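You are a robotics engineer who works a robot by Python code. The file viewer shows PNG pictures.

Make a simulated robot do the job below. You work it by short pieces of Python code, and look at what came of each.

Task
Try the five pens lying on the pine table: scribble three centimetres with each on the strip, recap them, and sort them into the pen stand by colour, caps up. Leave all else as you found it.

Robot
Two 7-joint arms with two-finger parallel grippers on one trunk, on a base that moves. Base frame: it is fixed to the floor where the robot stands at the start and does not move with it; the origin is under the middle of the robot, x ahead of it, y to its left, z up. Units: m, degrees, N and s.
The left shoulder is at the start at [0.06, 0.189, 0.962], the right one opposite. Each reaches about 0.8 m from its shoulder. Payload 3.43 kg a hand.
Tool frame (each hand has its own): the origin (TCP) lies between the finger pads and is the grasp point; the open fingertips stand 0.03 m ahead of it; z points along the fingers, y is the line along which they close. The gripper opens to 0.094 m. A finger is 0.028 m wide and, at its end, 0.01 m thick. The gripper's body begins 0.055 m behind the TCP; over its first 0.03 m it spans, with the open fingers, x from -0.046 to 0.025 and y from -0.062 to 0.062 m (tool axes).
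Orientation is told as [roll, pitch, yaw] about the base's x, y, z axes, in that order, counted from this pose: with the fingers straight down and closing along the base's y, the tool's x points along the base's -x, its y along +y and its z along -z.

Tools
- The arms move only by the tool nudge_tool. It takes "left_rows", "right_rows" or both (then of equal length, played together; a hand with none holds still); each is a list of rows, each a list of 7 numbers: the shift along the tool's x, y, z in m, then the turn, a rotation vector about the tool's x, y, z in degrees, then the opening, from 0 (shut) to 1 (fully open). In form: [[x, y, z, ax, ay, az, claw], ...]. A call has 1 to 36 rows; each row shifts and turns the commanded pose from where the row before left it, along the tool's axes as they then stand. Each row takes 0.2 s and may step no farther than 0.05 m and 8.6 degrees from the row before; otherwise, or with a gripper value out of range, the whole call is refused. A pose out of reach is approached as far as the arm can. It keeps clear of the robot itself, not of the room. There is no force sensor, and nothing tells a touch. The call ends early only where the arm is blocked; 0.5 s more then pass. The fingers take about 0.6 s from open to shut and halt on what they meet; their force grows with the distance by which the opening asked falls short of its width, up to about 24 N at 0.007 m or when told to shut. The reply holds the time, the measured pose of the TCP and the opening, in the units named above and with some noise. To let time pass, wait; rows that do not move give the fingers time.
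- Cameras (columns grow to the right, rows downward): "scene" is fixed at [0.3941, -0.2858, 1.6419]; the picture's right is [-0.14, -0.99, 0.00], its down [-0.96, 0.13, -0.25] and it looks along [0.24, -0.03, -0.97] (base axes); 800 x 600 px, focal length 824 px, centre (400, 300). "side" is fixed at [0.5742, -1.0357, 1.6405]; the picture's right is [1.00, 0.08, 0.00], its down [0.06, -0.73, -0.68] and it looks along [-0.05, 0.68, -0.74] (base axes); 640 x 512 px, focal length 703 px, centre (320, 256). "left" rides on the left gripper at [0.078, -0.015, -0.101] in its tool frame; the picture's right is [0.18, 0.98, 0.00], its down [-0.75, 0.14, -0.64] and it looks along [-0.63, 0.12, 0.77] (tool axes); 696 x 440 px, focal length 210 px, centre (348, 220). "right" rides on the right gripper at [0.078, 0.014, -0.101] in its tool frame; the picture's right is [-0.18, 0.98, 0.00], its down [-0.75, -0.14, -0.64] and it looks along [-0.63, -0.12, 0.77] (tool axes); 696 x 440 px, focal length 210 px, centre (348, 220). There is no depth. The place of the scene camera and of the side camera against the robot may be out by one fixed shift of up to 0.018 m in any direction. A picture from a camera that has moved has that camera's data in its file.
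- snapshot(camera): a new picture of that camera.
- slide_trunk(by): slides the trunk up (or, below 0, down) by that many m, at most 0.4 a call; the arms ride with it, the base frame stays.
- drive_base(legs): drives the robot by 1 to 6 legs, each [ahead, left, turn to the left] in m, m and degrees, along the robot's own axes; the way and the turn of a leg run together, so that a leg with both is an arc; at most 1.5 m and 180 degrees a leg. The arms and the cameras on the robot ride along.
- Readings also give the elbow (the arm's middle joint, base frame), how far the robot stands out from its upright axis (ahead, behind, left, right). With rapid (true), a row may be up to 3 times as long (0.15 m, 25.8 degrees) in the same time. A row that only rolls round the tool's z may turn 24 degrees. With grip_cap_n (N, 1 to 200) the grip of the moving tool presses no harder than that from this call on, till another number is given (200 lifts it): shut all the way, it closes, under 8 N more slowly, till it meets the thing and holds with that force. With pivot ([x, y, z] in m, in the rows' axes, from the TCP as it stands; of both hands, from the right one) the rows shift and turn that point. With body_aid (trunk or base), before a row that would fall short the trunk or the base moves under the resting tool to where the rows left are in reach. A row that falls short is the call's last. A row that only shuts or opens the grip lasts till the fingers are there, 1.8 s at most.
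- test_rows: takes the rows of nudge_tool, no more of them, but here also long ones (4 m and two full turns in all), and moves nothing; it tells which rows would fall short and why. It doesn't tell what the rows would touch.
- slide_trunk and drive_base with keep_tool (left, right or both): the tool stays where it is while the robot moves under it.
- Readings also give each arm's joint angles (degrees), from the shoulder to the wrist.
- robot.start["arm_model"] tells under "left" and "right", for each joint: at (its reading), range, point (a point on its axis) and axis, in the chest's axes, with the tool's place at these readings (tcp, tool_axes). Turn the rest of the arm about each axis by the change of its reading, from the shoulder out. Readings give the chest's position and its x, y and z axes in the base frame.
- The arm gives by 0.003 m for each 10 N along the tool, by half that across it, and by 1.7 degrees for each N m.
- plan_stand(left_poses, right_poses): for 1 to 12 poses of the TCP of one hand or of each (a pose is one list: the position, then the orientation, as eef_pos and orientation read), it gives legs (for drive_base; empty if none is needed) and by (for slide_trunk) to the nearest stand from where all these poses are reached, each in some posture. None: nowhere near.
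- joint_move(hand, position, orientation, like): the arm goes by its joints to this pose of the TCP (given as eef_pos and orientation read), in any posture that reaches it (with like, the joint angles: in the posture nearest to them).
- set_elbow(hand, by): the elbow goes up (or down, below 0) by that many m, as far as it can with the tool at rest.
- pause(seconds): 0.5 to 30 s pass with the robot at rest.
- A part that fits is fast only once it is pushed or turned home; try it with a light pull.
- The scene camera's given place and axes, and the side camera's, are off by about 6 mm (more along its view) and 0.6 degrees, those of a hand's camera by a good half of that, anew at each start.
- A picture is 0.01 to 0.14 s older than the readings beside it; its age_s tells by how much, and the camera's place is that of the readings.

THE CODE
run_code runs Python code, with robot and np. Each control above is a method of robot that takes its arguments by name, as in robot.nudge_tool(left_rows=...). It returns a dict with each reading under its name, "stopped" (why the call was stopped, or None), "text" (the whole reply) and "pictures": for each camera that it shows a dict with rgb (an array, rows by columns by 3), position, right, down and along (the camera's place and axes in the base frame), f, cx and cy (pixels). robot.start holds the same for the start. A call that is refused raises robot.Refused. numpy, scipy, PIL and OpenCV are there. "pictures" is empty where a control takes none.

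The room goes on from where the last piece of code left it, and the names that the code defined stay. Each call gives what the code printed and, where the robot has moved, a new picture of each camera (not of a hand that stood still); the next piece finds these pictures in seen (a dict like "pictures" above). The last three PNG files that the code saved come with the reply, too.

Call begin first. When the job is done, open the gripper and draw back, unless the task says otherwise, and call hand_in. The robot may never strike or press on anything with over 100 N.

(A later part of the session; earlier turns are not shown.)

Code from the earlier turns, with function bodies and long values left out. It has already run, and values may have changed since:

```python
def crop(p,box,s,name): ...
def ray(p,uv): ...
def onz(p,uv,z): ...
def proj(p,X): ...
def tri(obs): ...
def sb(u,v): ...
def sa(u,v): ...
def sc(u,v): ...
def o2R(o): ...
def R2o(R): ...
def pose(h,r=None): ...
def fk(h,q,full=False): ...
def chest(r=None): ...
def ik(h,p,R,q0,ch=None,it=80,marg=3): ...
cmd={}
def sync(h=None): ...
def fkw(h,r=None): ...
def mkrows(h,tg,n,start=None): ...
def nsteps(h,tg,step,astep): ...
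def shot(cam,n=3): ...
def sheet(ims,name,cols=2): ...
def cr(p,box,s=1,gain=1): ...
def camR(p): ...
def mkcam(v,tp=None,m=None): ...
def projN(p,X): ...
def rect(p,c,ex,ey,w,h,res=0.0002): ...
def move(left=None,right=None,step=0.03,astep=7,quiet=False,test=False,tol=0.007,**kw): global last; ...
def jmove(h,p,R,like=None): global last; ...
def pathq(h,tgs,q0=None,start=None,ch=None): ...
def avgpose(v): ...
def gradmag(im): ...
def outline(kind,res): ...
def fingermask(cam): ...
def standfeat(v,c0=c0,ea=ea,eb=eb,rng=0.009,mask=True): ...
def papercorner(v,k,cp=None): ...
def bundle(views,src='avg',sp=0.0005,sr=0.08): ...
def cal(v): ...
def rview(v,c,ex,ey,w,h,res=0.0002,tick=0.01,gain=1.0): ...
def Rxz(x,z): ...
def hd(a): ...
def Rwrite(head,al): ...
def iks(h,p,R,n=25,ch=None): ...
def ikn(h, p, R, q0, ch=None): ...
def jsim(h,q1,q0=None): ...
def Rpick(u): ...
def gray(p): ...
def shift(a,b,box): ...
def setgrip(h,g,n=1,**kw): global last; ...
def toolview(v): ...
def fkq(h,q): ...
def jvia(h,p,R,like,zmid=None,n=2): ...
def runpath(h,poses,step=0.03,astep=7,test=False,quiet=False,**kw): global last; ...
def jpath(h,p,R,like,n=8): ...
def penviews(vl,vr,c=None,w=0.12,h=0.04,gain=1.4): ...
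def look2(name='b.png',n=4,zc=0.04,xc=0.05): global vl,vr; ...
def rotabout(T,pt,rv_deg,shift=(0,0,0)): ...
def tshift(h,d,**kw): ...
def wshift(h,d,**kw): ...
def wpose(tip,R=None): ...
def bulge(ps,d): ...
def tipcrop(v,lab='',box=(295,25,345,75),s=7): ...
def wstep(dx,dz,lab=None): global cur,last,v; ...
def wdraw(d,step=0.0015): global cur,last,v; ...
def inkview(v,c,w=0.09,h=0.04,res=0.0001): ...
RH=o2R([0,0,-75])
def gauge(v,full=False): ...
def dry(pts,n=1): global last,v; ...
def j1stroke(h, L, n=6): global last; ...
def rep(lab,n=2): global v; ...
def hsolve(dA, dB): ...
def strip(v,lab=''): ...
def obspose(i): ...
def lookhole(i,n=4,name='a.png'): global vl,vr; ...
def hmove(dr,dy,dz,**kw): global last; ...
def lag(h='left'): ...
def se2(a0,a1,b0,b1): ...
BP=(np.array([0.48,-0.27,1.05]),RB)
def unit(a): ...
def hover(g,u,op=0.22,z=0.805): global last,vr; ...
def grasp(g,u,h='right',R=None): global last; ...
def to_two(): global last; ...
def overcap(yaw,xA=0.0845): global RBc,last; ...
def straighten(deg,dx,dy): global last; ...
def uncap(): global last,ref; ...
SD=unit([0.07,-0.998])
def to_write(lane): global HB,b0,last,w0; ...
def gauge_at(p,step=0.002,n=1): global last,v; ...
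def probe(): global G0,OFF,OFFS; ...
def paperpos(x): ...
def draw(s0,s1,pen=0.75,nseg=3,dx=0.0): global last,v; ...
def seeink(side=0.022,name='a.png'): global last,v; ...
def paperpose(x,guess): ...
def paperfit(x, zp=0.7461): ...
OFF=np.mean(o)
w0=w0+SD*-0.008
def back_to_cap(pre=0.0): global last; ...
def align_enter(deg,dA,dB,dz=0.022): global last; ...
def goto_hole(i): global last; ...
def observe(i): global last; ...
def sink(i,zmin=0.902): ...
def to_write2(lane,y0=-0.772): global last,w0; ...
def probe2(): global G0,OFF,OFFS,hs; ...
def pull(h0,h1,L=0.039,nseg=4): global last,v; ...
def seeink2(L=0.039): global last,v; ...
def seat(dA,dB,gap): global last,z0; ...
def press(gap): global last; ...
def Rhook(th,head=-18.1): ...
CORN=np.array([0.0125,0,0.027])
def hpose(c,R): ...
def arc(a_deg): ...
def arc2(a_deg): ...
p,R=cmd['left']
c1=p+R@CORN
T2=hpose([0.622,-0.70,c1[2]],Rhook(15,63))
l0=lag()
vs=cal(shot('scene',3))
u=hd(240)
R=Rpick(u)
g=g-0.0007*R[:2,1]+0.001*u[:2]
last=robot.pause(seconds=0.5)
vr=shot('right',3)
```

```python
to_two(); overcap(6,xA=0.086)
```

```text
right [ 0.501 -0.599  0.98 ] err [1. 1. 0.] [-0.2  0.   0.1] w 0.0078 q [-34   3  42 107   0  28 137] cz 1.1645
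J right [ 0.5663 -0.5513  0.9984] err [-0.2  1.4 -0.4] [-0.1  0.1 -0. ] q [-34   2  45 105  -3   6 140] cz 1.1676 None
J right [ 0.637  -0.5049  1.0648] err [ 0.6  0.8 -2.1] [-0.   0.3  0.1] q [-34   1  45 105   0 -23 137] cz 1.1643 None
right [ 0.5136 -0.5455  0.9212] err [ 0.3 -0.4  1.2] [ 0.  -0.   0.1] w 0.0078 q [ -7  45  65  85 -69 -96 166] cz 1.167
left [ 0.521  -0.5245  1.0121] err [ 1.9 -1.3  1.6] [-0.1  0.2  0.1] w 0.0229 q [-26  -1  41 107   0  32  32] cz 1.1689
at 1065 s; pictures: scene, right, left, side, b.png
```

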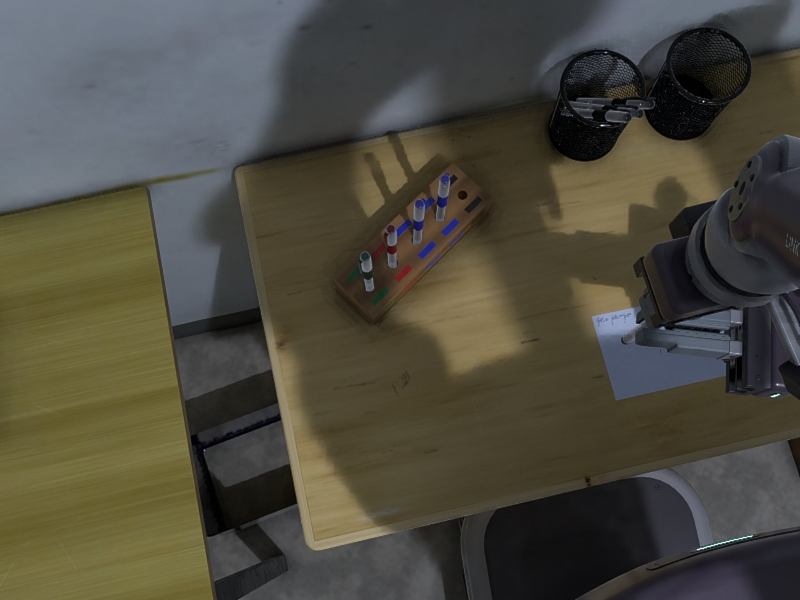

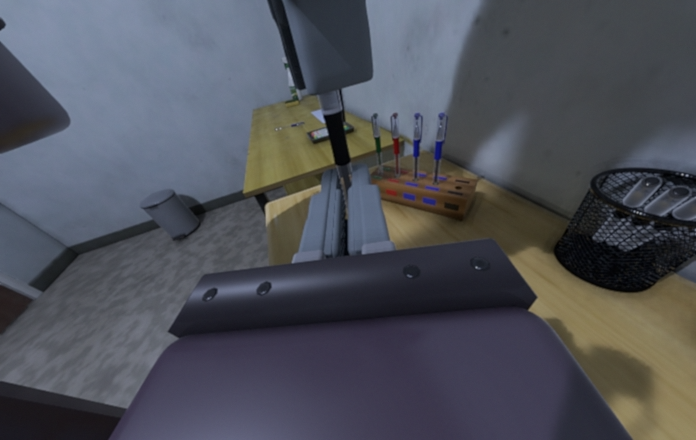

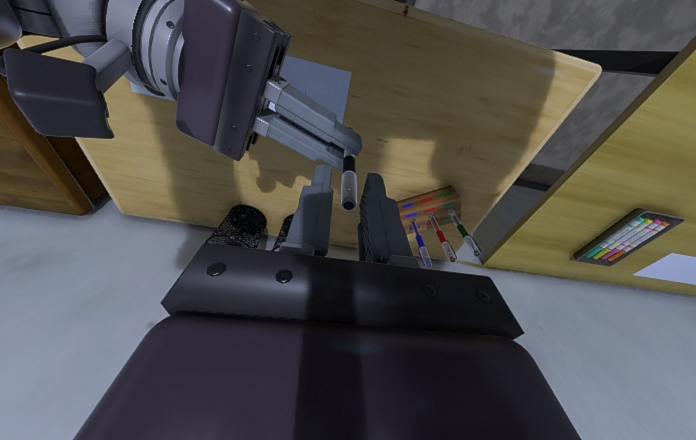

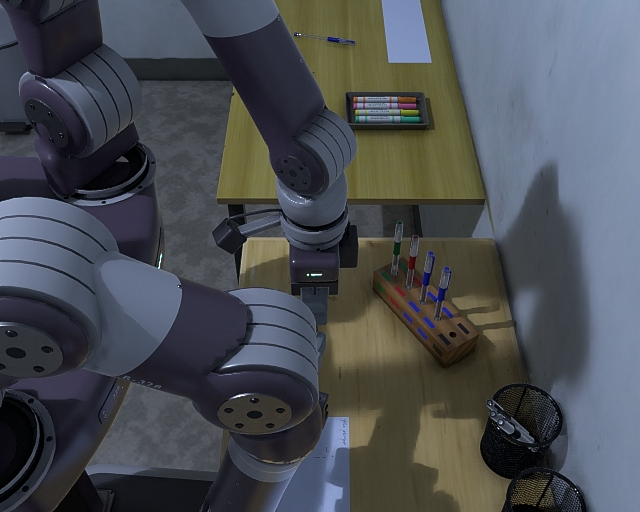

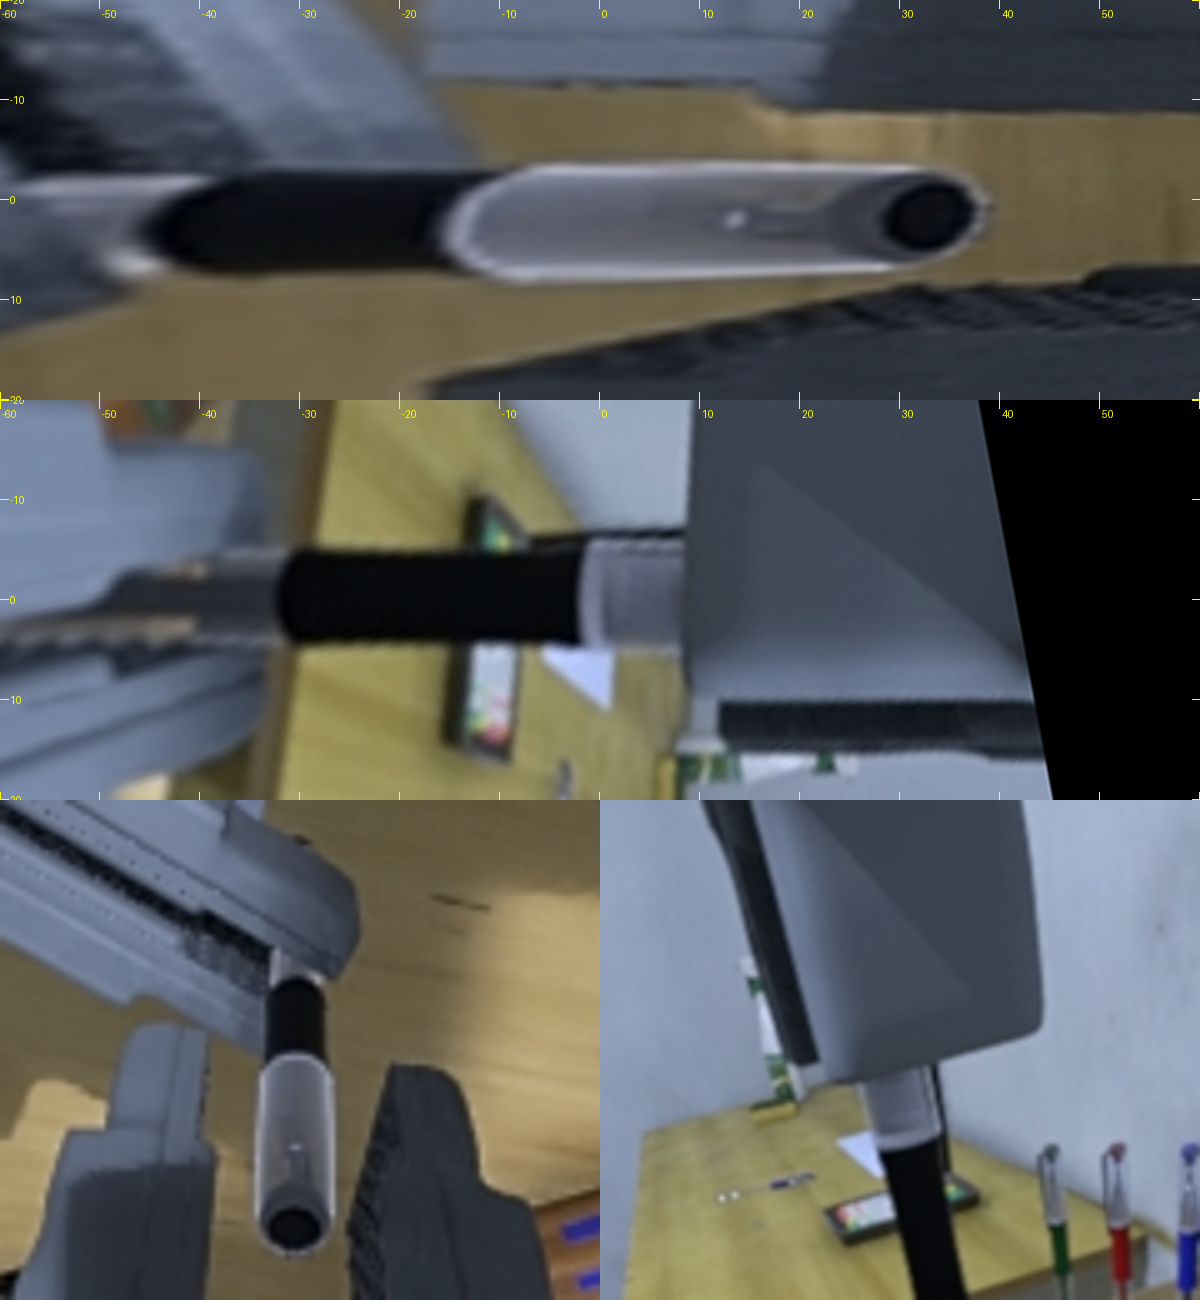

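```python
straighten(-0.6,0,1.1); uncap()
```

```text
cap width 0.0106
0.004 1.8 0.9 0.0106 0.0077
0.008 1.5 1.0 0.0106 0.0077
0.012 1.3 0.9 0.0106 0.0077
left [ 0.5211 -0.522   1.0471] err [2.1 0.1 0.6] [-0.1  0.2  0. ] w 0.0106 q [-26  -4  37 108   0  39  32] cz 1.1689
at 1073 s; pictures: scene, right, left, side, a.png, b.png
```

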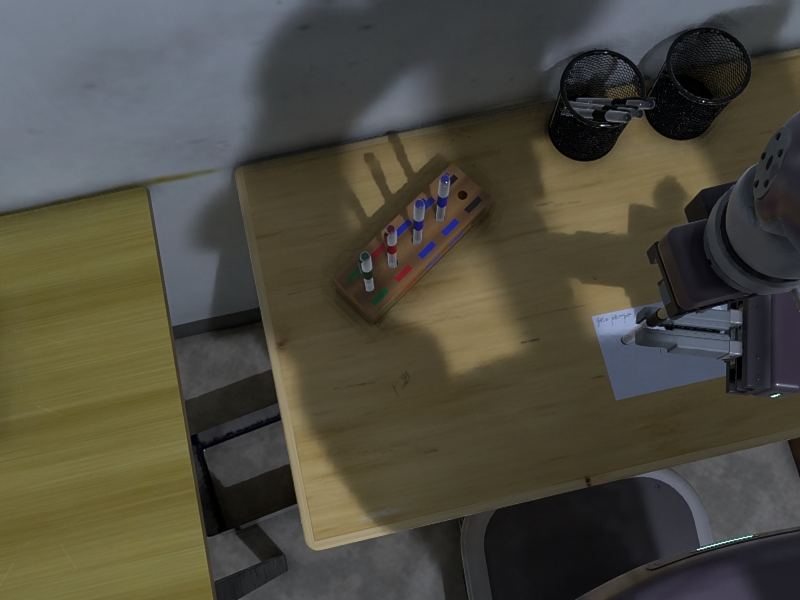

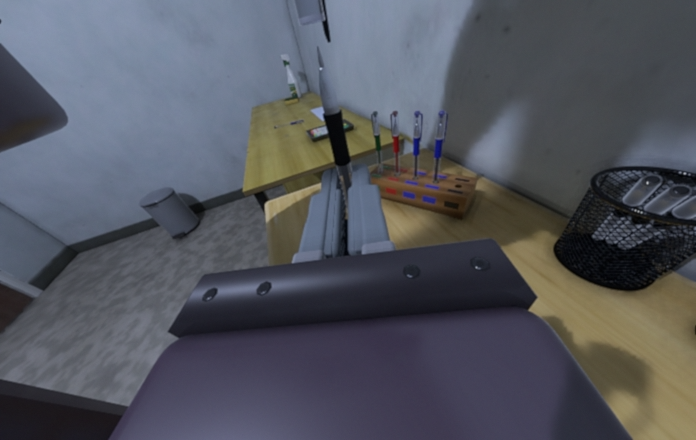

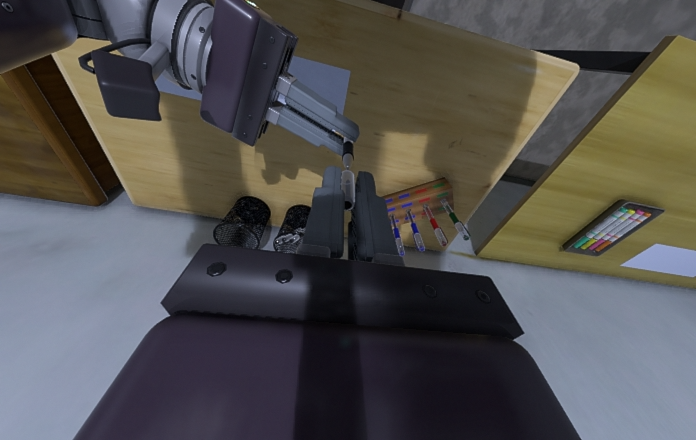

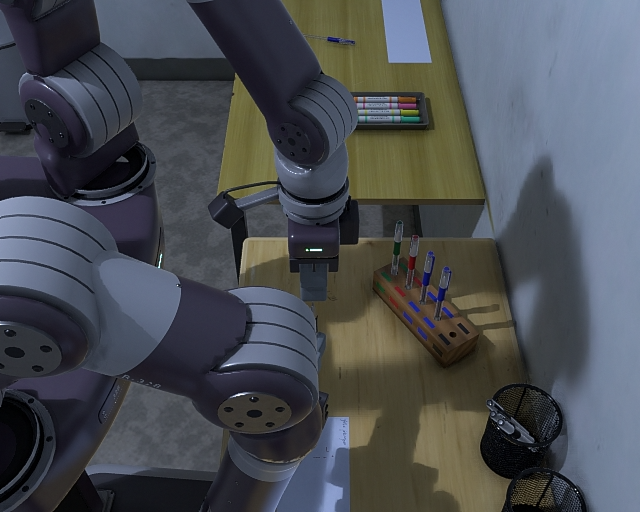

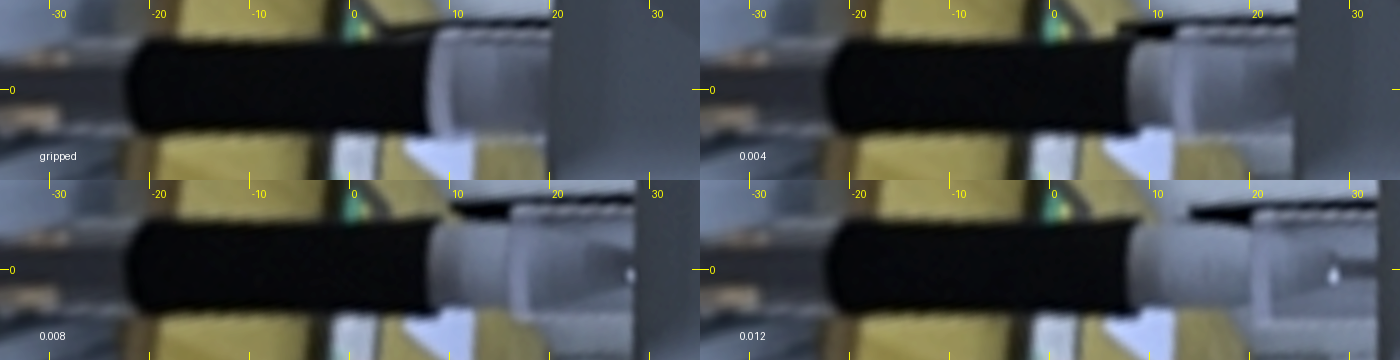

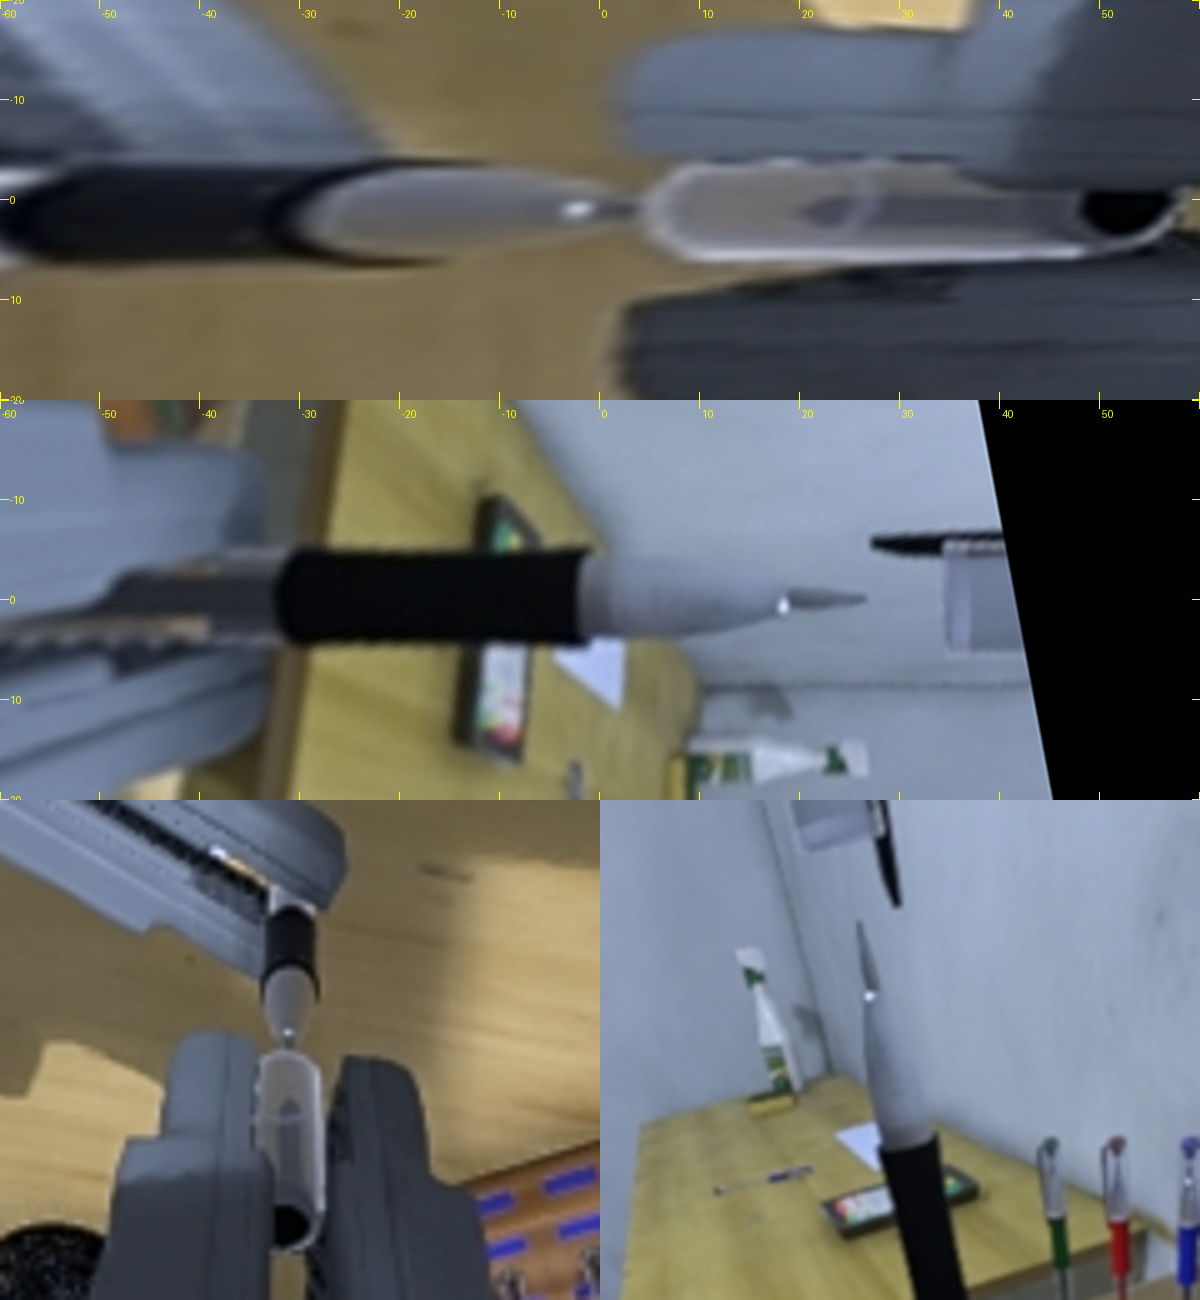

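```python
TIP=np.array([0.0774,0.0002,0.0225])
to_write2(0.535); probe2()
```

```text
right [ 0.5199 -0.5813  0.9256] err [-0.3 -0.5  1.3] [-0.1  0.1 -0.1] w 0.0077 q [ -2  12  84  74 -94 -60  12] cz 1.1804
right [ 0.531  -0.7141  0.8477] err [-1.4 -1.2 -1.9] [ 0.1  0.1 -0.1] w 0.0077 q [  24   36   76   59 -118  -64   10] cz 1.1719
first 1.7798913857883756
[[ 0.04   0.032  0.024  0.016  0.008  0.   ]
 [ 2.199  1.56   1.522  2.127  2.61   1.897]
 [-0.483 -0.937 -1.211 -0.411 -0.144 -0.519]]
h -0.5 g 0.94 excess -0.56 lag -1.2
h -1.0 g 0.95 excess -0.05 lag -0.7
h -1.5 g 0.95 excess 0.45 lag -0.2
h -2.0 g 0.44 excess 0.44 lag -0.3
h -2.5 g 0.41 excess 0.91 lag -0.1
OFF 1.985830876960586 G0 0.4225273941709087
at 1107 s; pictures: scene, right, left, side
```

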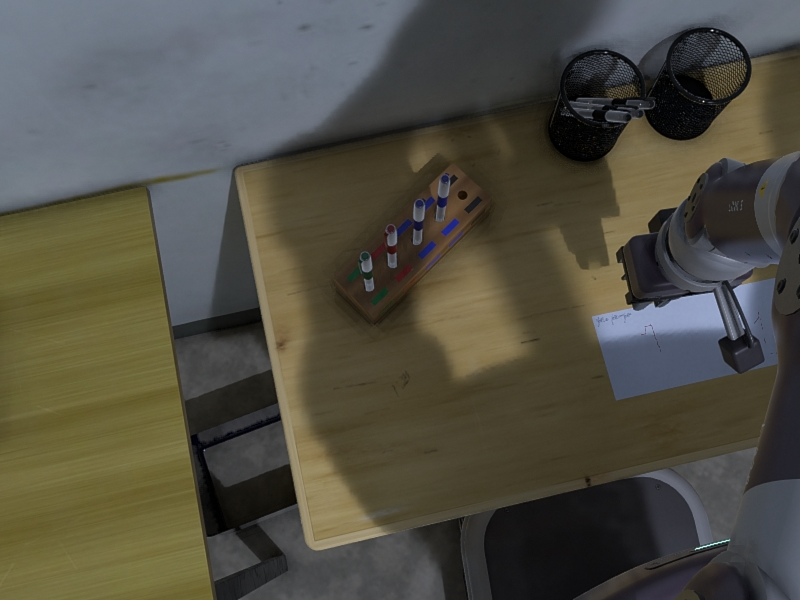

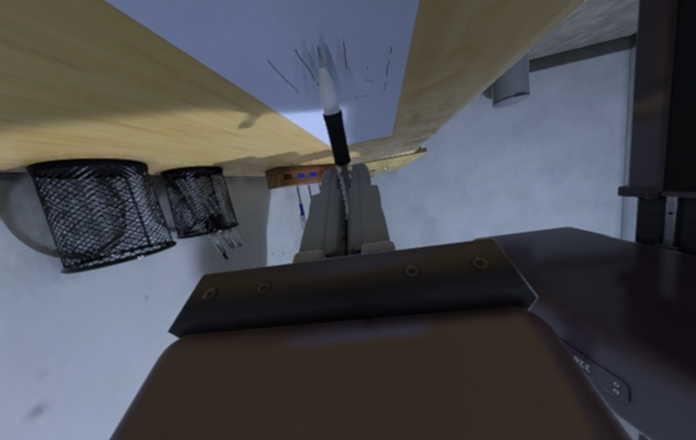

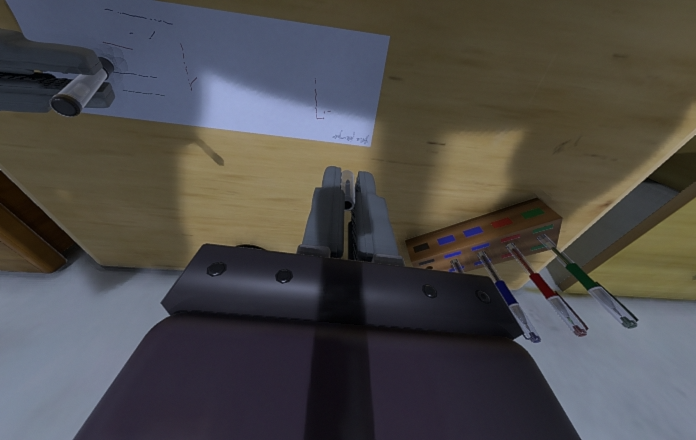

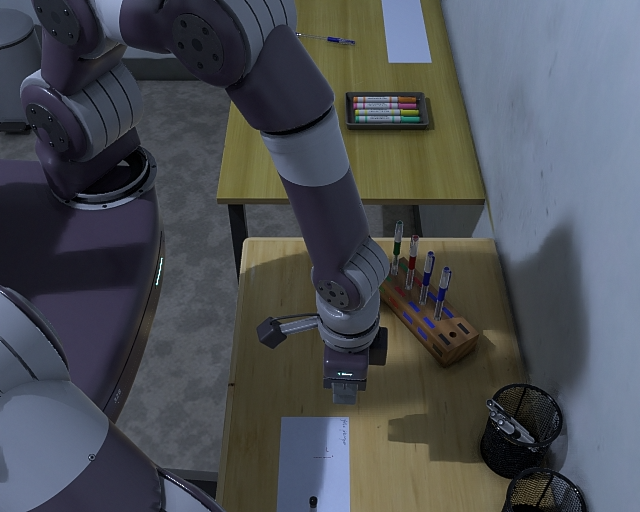

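```python
for h in (-2.9,-3.2):
    g_=gauge_at(w0+[0,0,h/1000],n=3); print('h %.1f g %.2f excess %.2f lag %.1f'%(h,g_,g_-h-OFF,lag('right')))
```

```text
h -2.9 g 0.35 excess 1.27 lag 0.3
h -3.2 g 0.37 excess 1.59 lag 0.6
at 1108 s; pictures: scene, side
```

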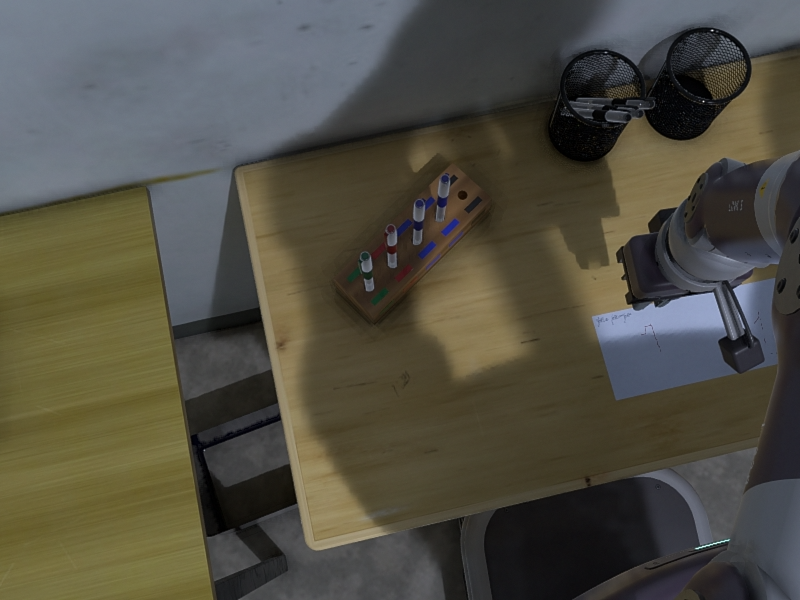

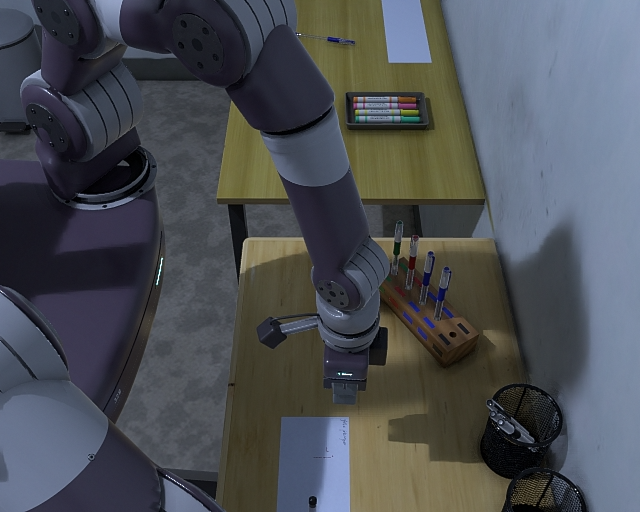

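```python
pull(-3.0,-3.6); seeink2()
```

```text
s 9.8 g -0.82 lag -0.5 paper px [-0.25 -0.04]
s 19.5 g -0.91 lag -0.4 paper px [0.54 0.14]
s 29.2 g -1.11 lag -0.5 paper px [0.44 0.12]
s 39.0 g -1.16 lag -0.1 paper px [0.23 0.04]
at 1119 s; pictures: scene, right, side, a.png
```

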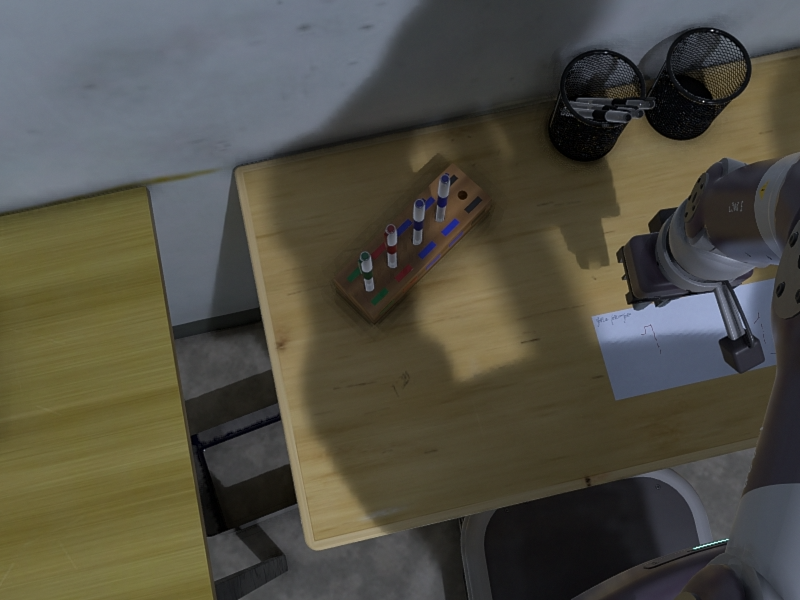

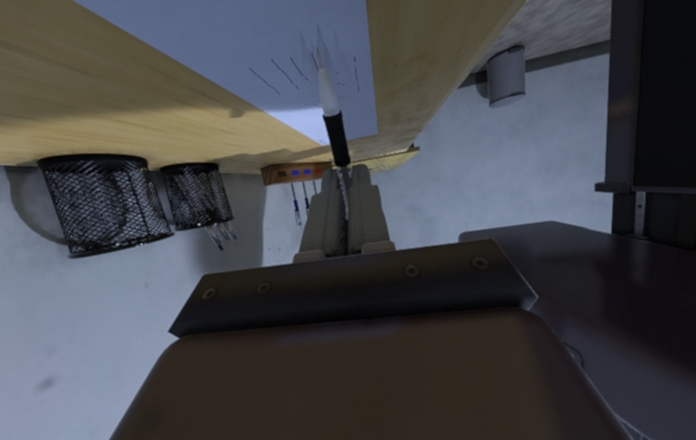

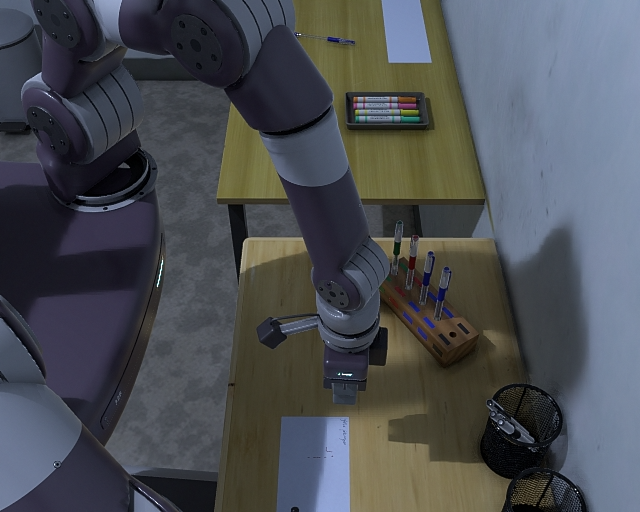

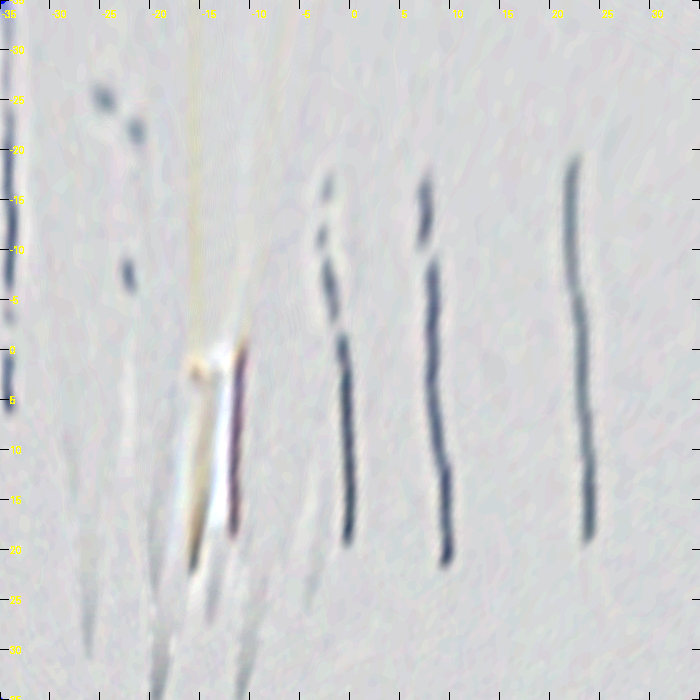

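```python
w00=w0.copy(); w0=w00-SD*0.019
move(right=wpose(w0+[0,0,0.006]),step=0.01,quiet=True)
for h in (0.0,-1.5,-2.5,-3.1,-3.6,-4.1):
    g_=gauge_at(w0+[0,0,h/1000],n=2); print('h %.1f g %.2f excess %.2f lag %.1f'%(h,g_,g_-h-OFF,lag('right')))
    if h<-3 and g_-h-OFF>1.0: break
pull(h-0.1,h-0.8,L=0.022,nseg=2); w0=w00; seeink2()
```

```text
h 0.0 g 2.65 excess 0.67 lag 0.9
h -1.5 g 1.20 excess 0.72 lag 1.0
h -2.5 g 0.30 excess 0.82 lag 1.0
h -3.1 g -0.61 excess 0.50 lag 1.0
h -3.6 g -0.93 excess 0.68 lag 1.1
h -4.1 g -0.89 excess 1.22 lag 1.2
s 11.0 g -1.63 lag 1.0 paper px [-0.31 -0.08]
s 22.0 g -1.81 lag 1.5 paper px [-0.62 -0.11]
at 1134 s; pictures: scene, side, a.png
```

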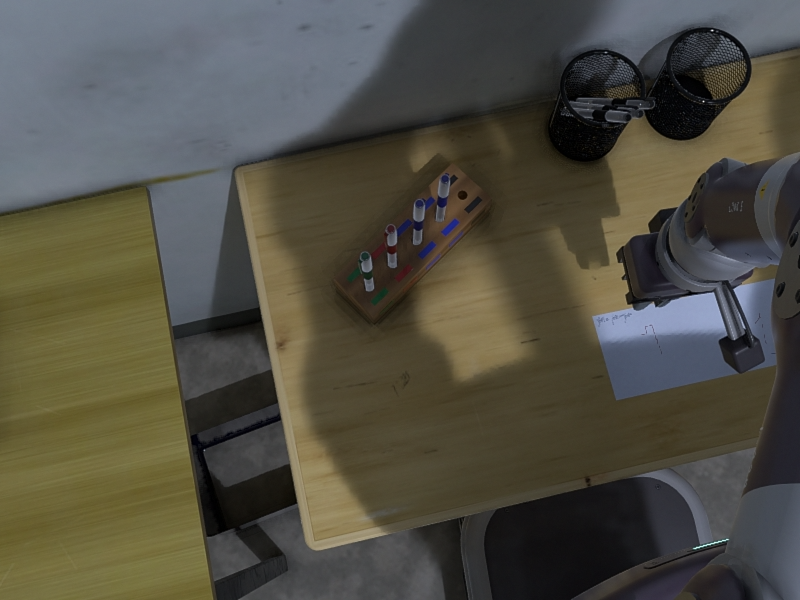

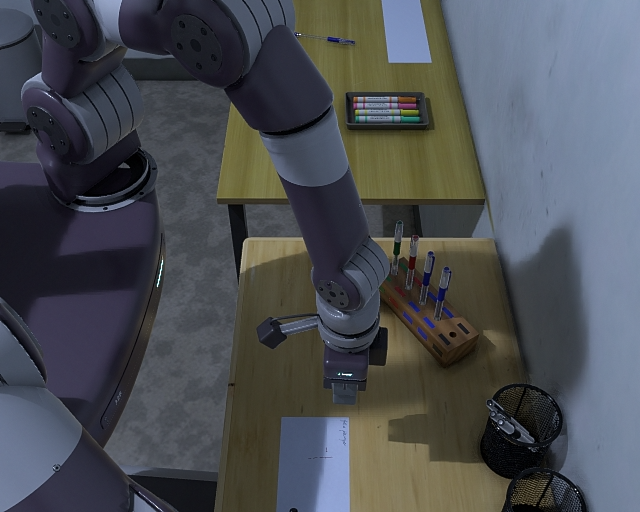

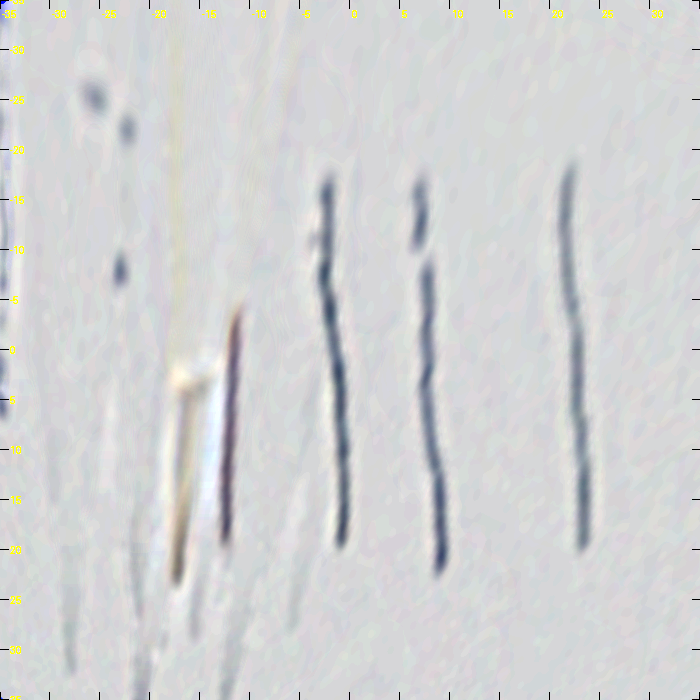

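```python
move(left=([0.53,-0.48,0.95],RH),quiet=True); back_to_cap(pre=2.8)
```

```text
right [ 0.5122 -0.5454  0.9206] err [-0.8  0.5 -0.7] [0.  0.1 0.2] w 0.0078 q [ -7  46  58  93 -68 -93 164] cz 1.1635
left [ 0.5214 -0.5234  1.0491] err [ 2.4 -1.3  0.6] [0.  0.  0.2] w 0.01 q [-26  -2  35 110   0  38  32] cz 1.1728
at 1153 s; pictures: scene, right, left, side, b.png
```

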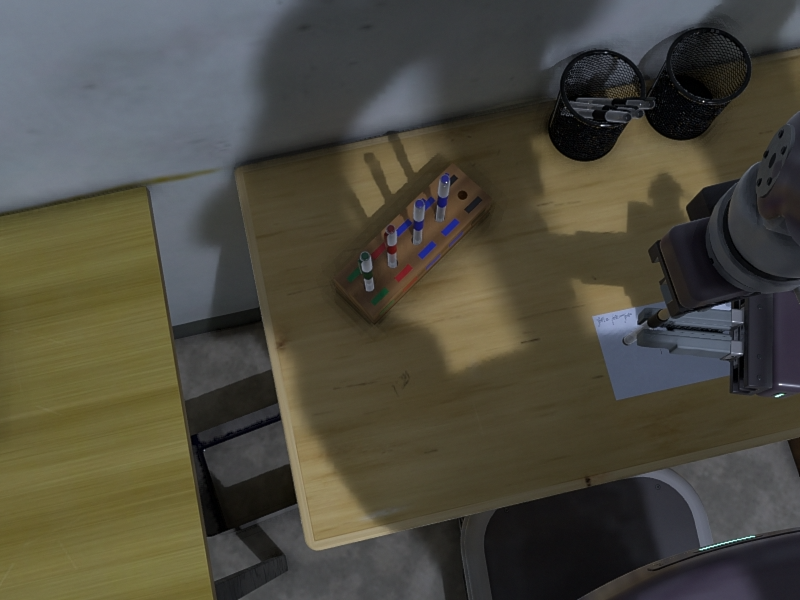

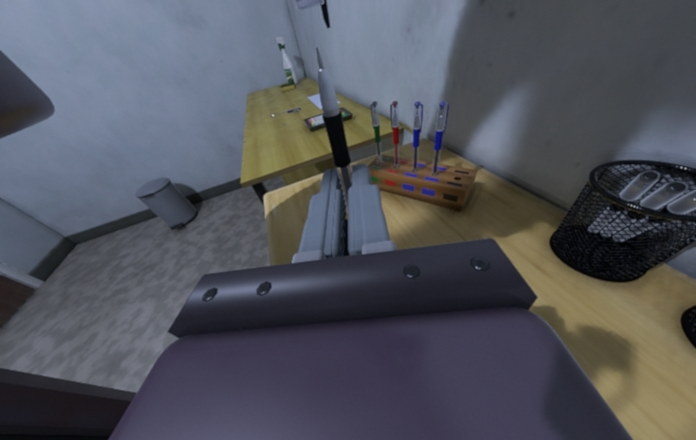

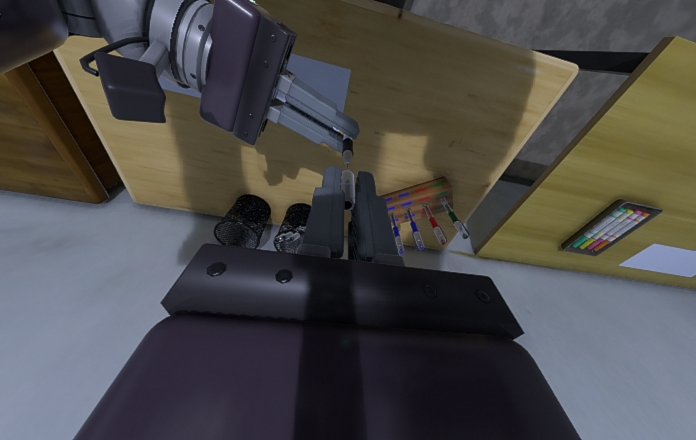

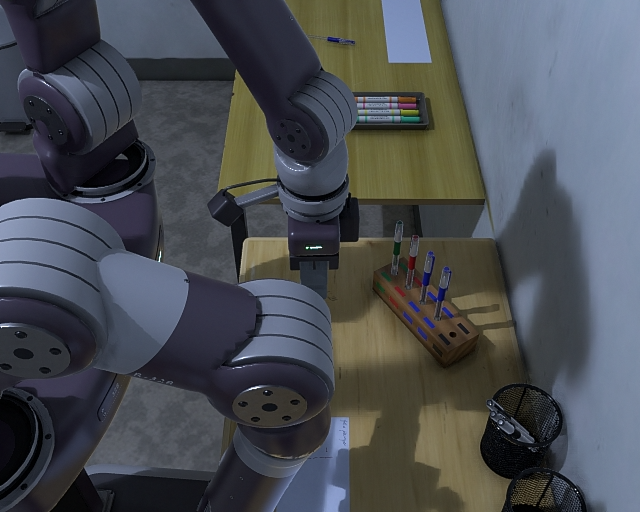

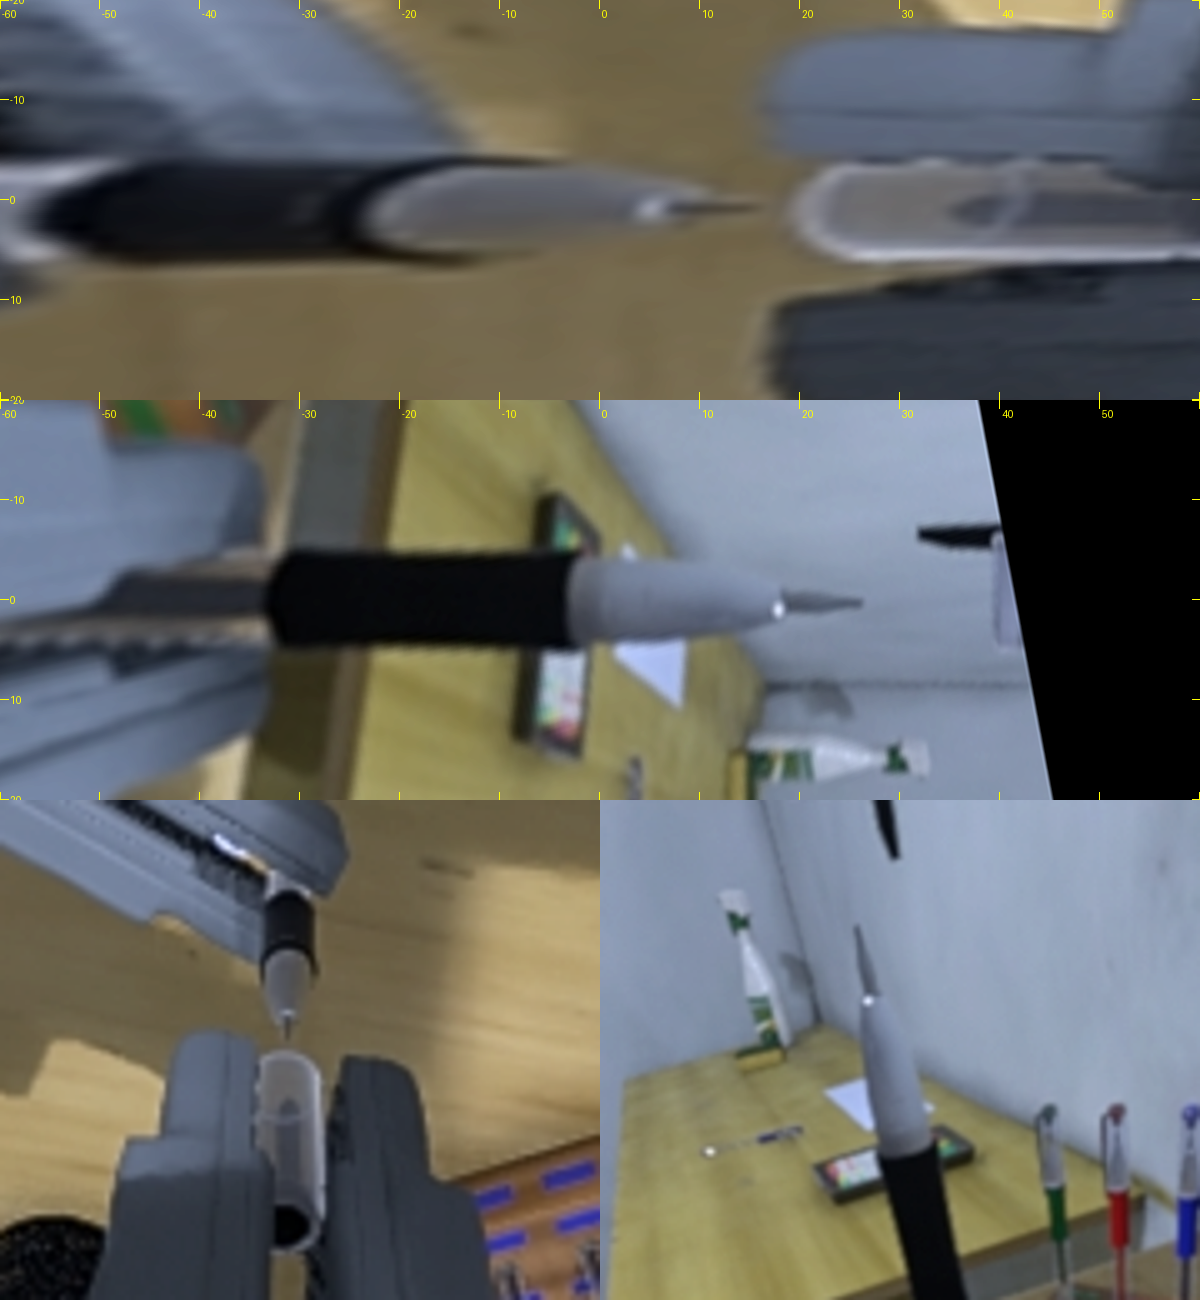

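```python
align_enter(-0.3,-1.2,0.1,dz=0.022)
```

```text
at 1156 s; pictures: scene, left, side, b.png
```

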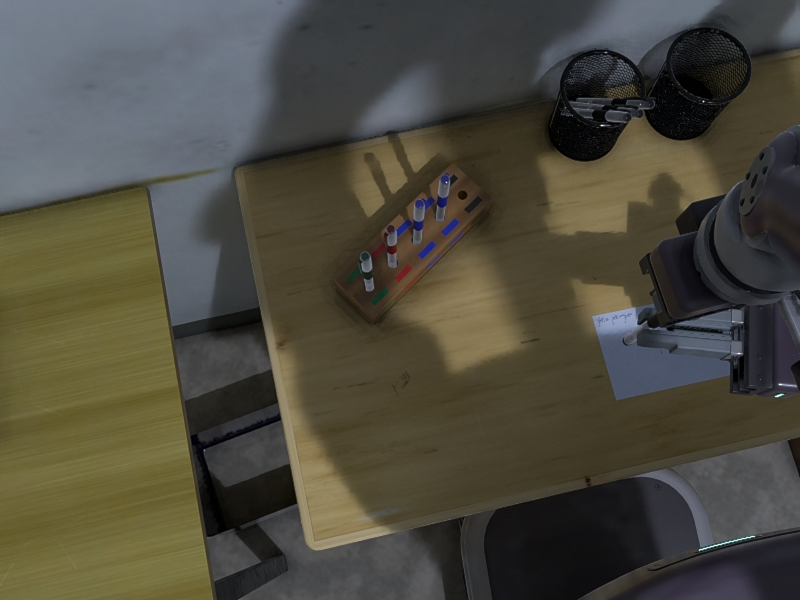

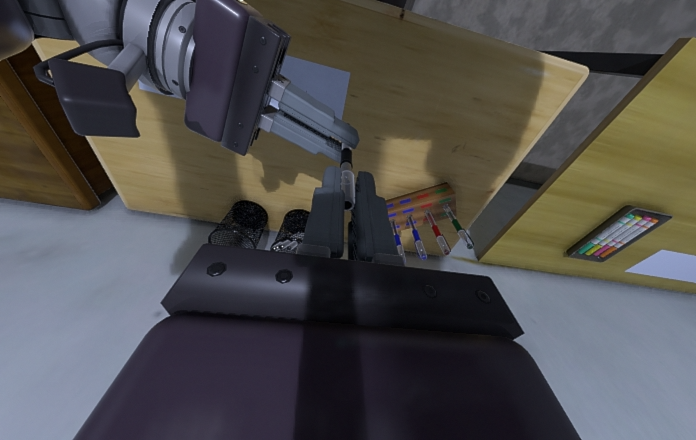

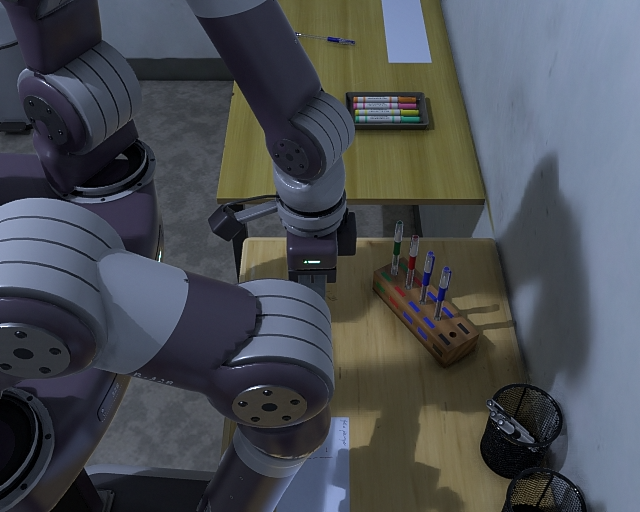

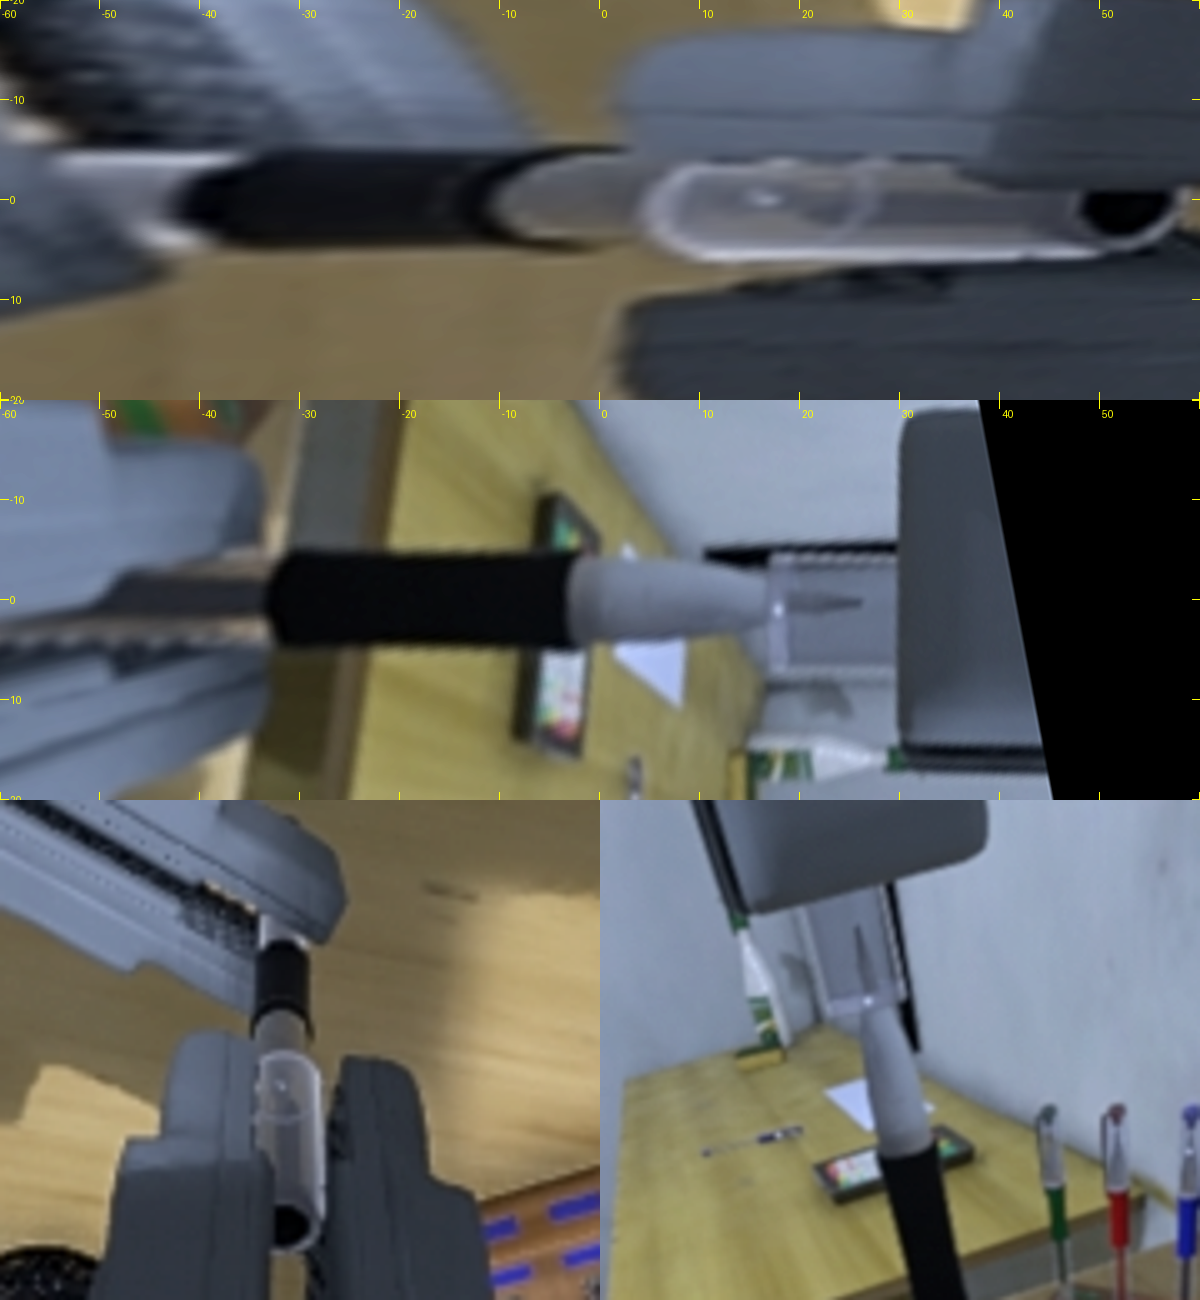

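```python
seat(0.8,-1.0,19.9)
```

```text
1.0265 2.1 -0.0
7.9 2.5 -0.0 0.01 0.0078
11.9 2.1 0.6 0.01 0.0078
15.9 2.2 0.7 0.01 0.0078
18.4 2.9 0.2 0.01 0.0078
20.4 4.2 -0.2 0.01 0.0078
at 1164 s; pictures: scene, left, side, a.png
```

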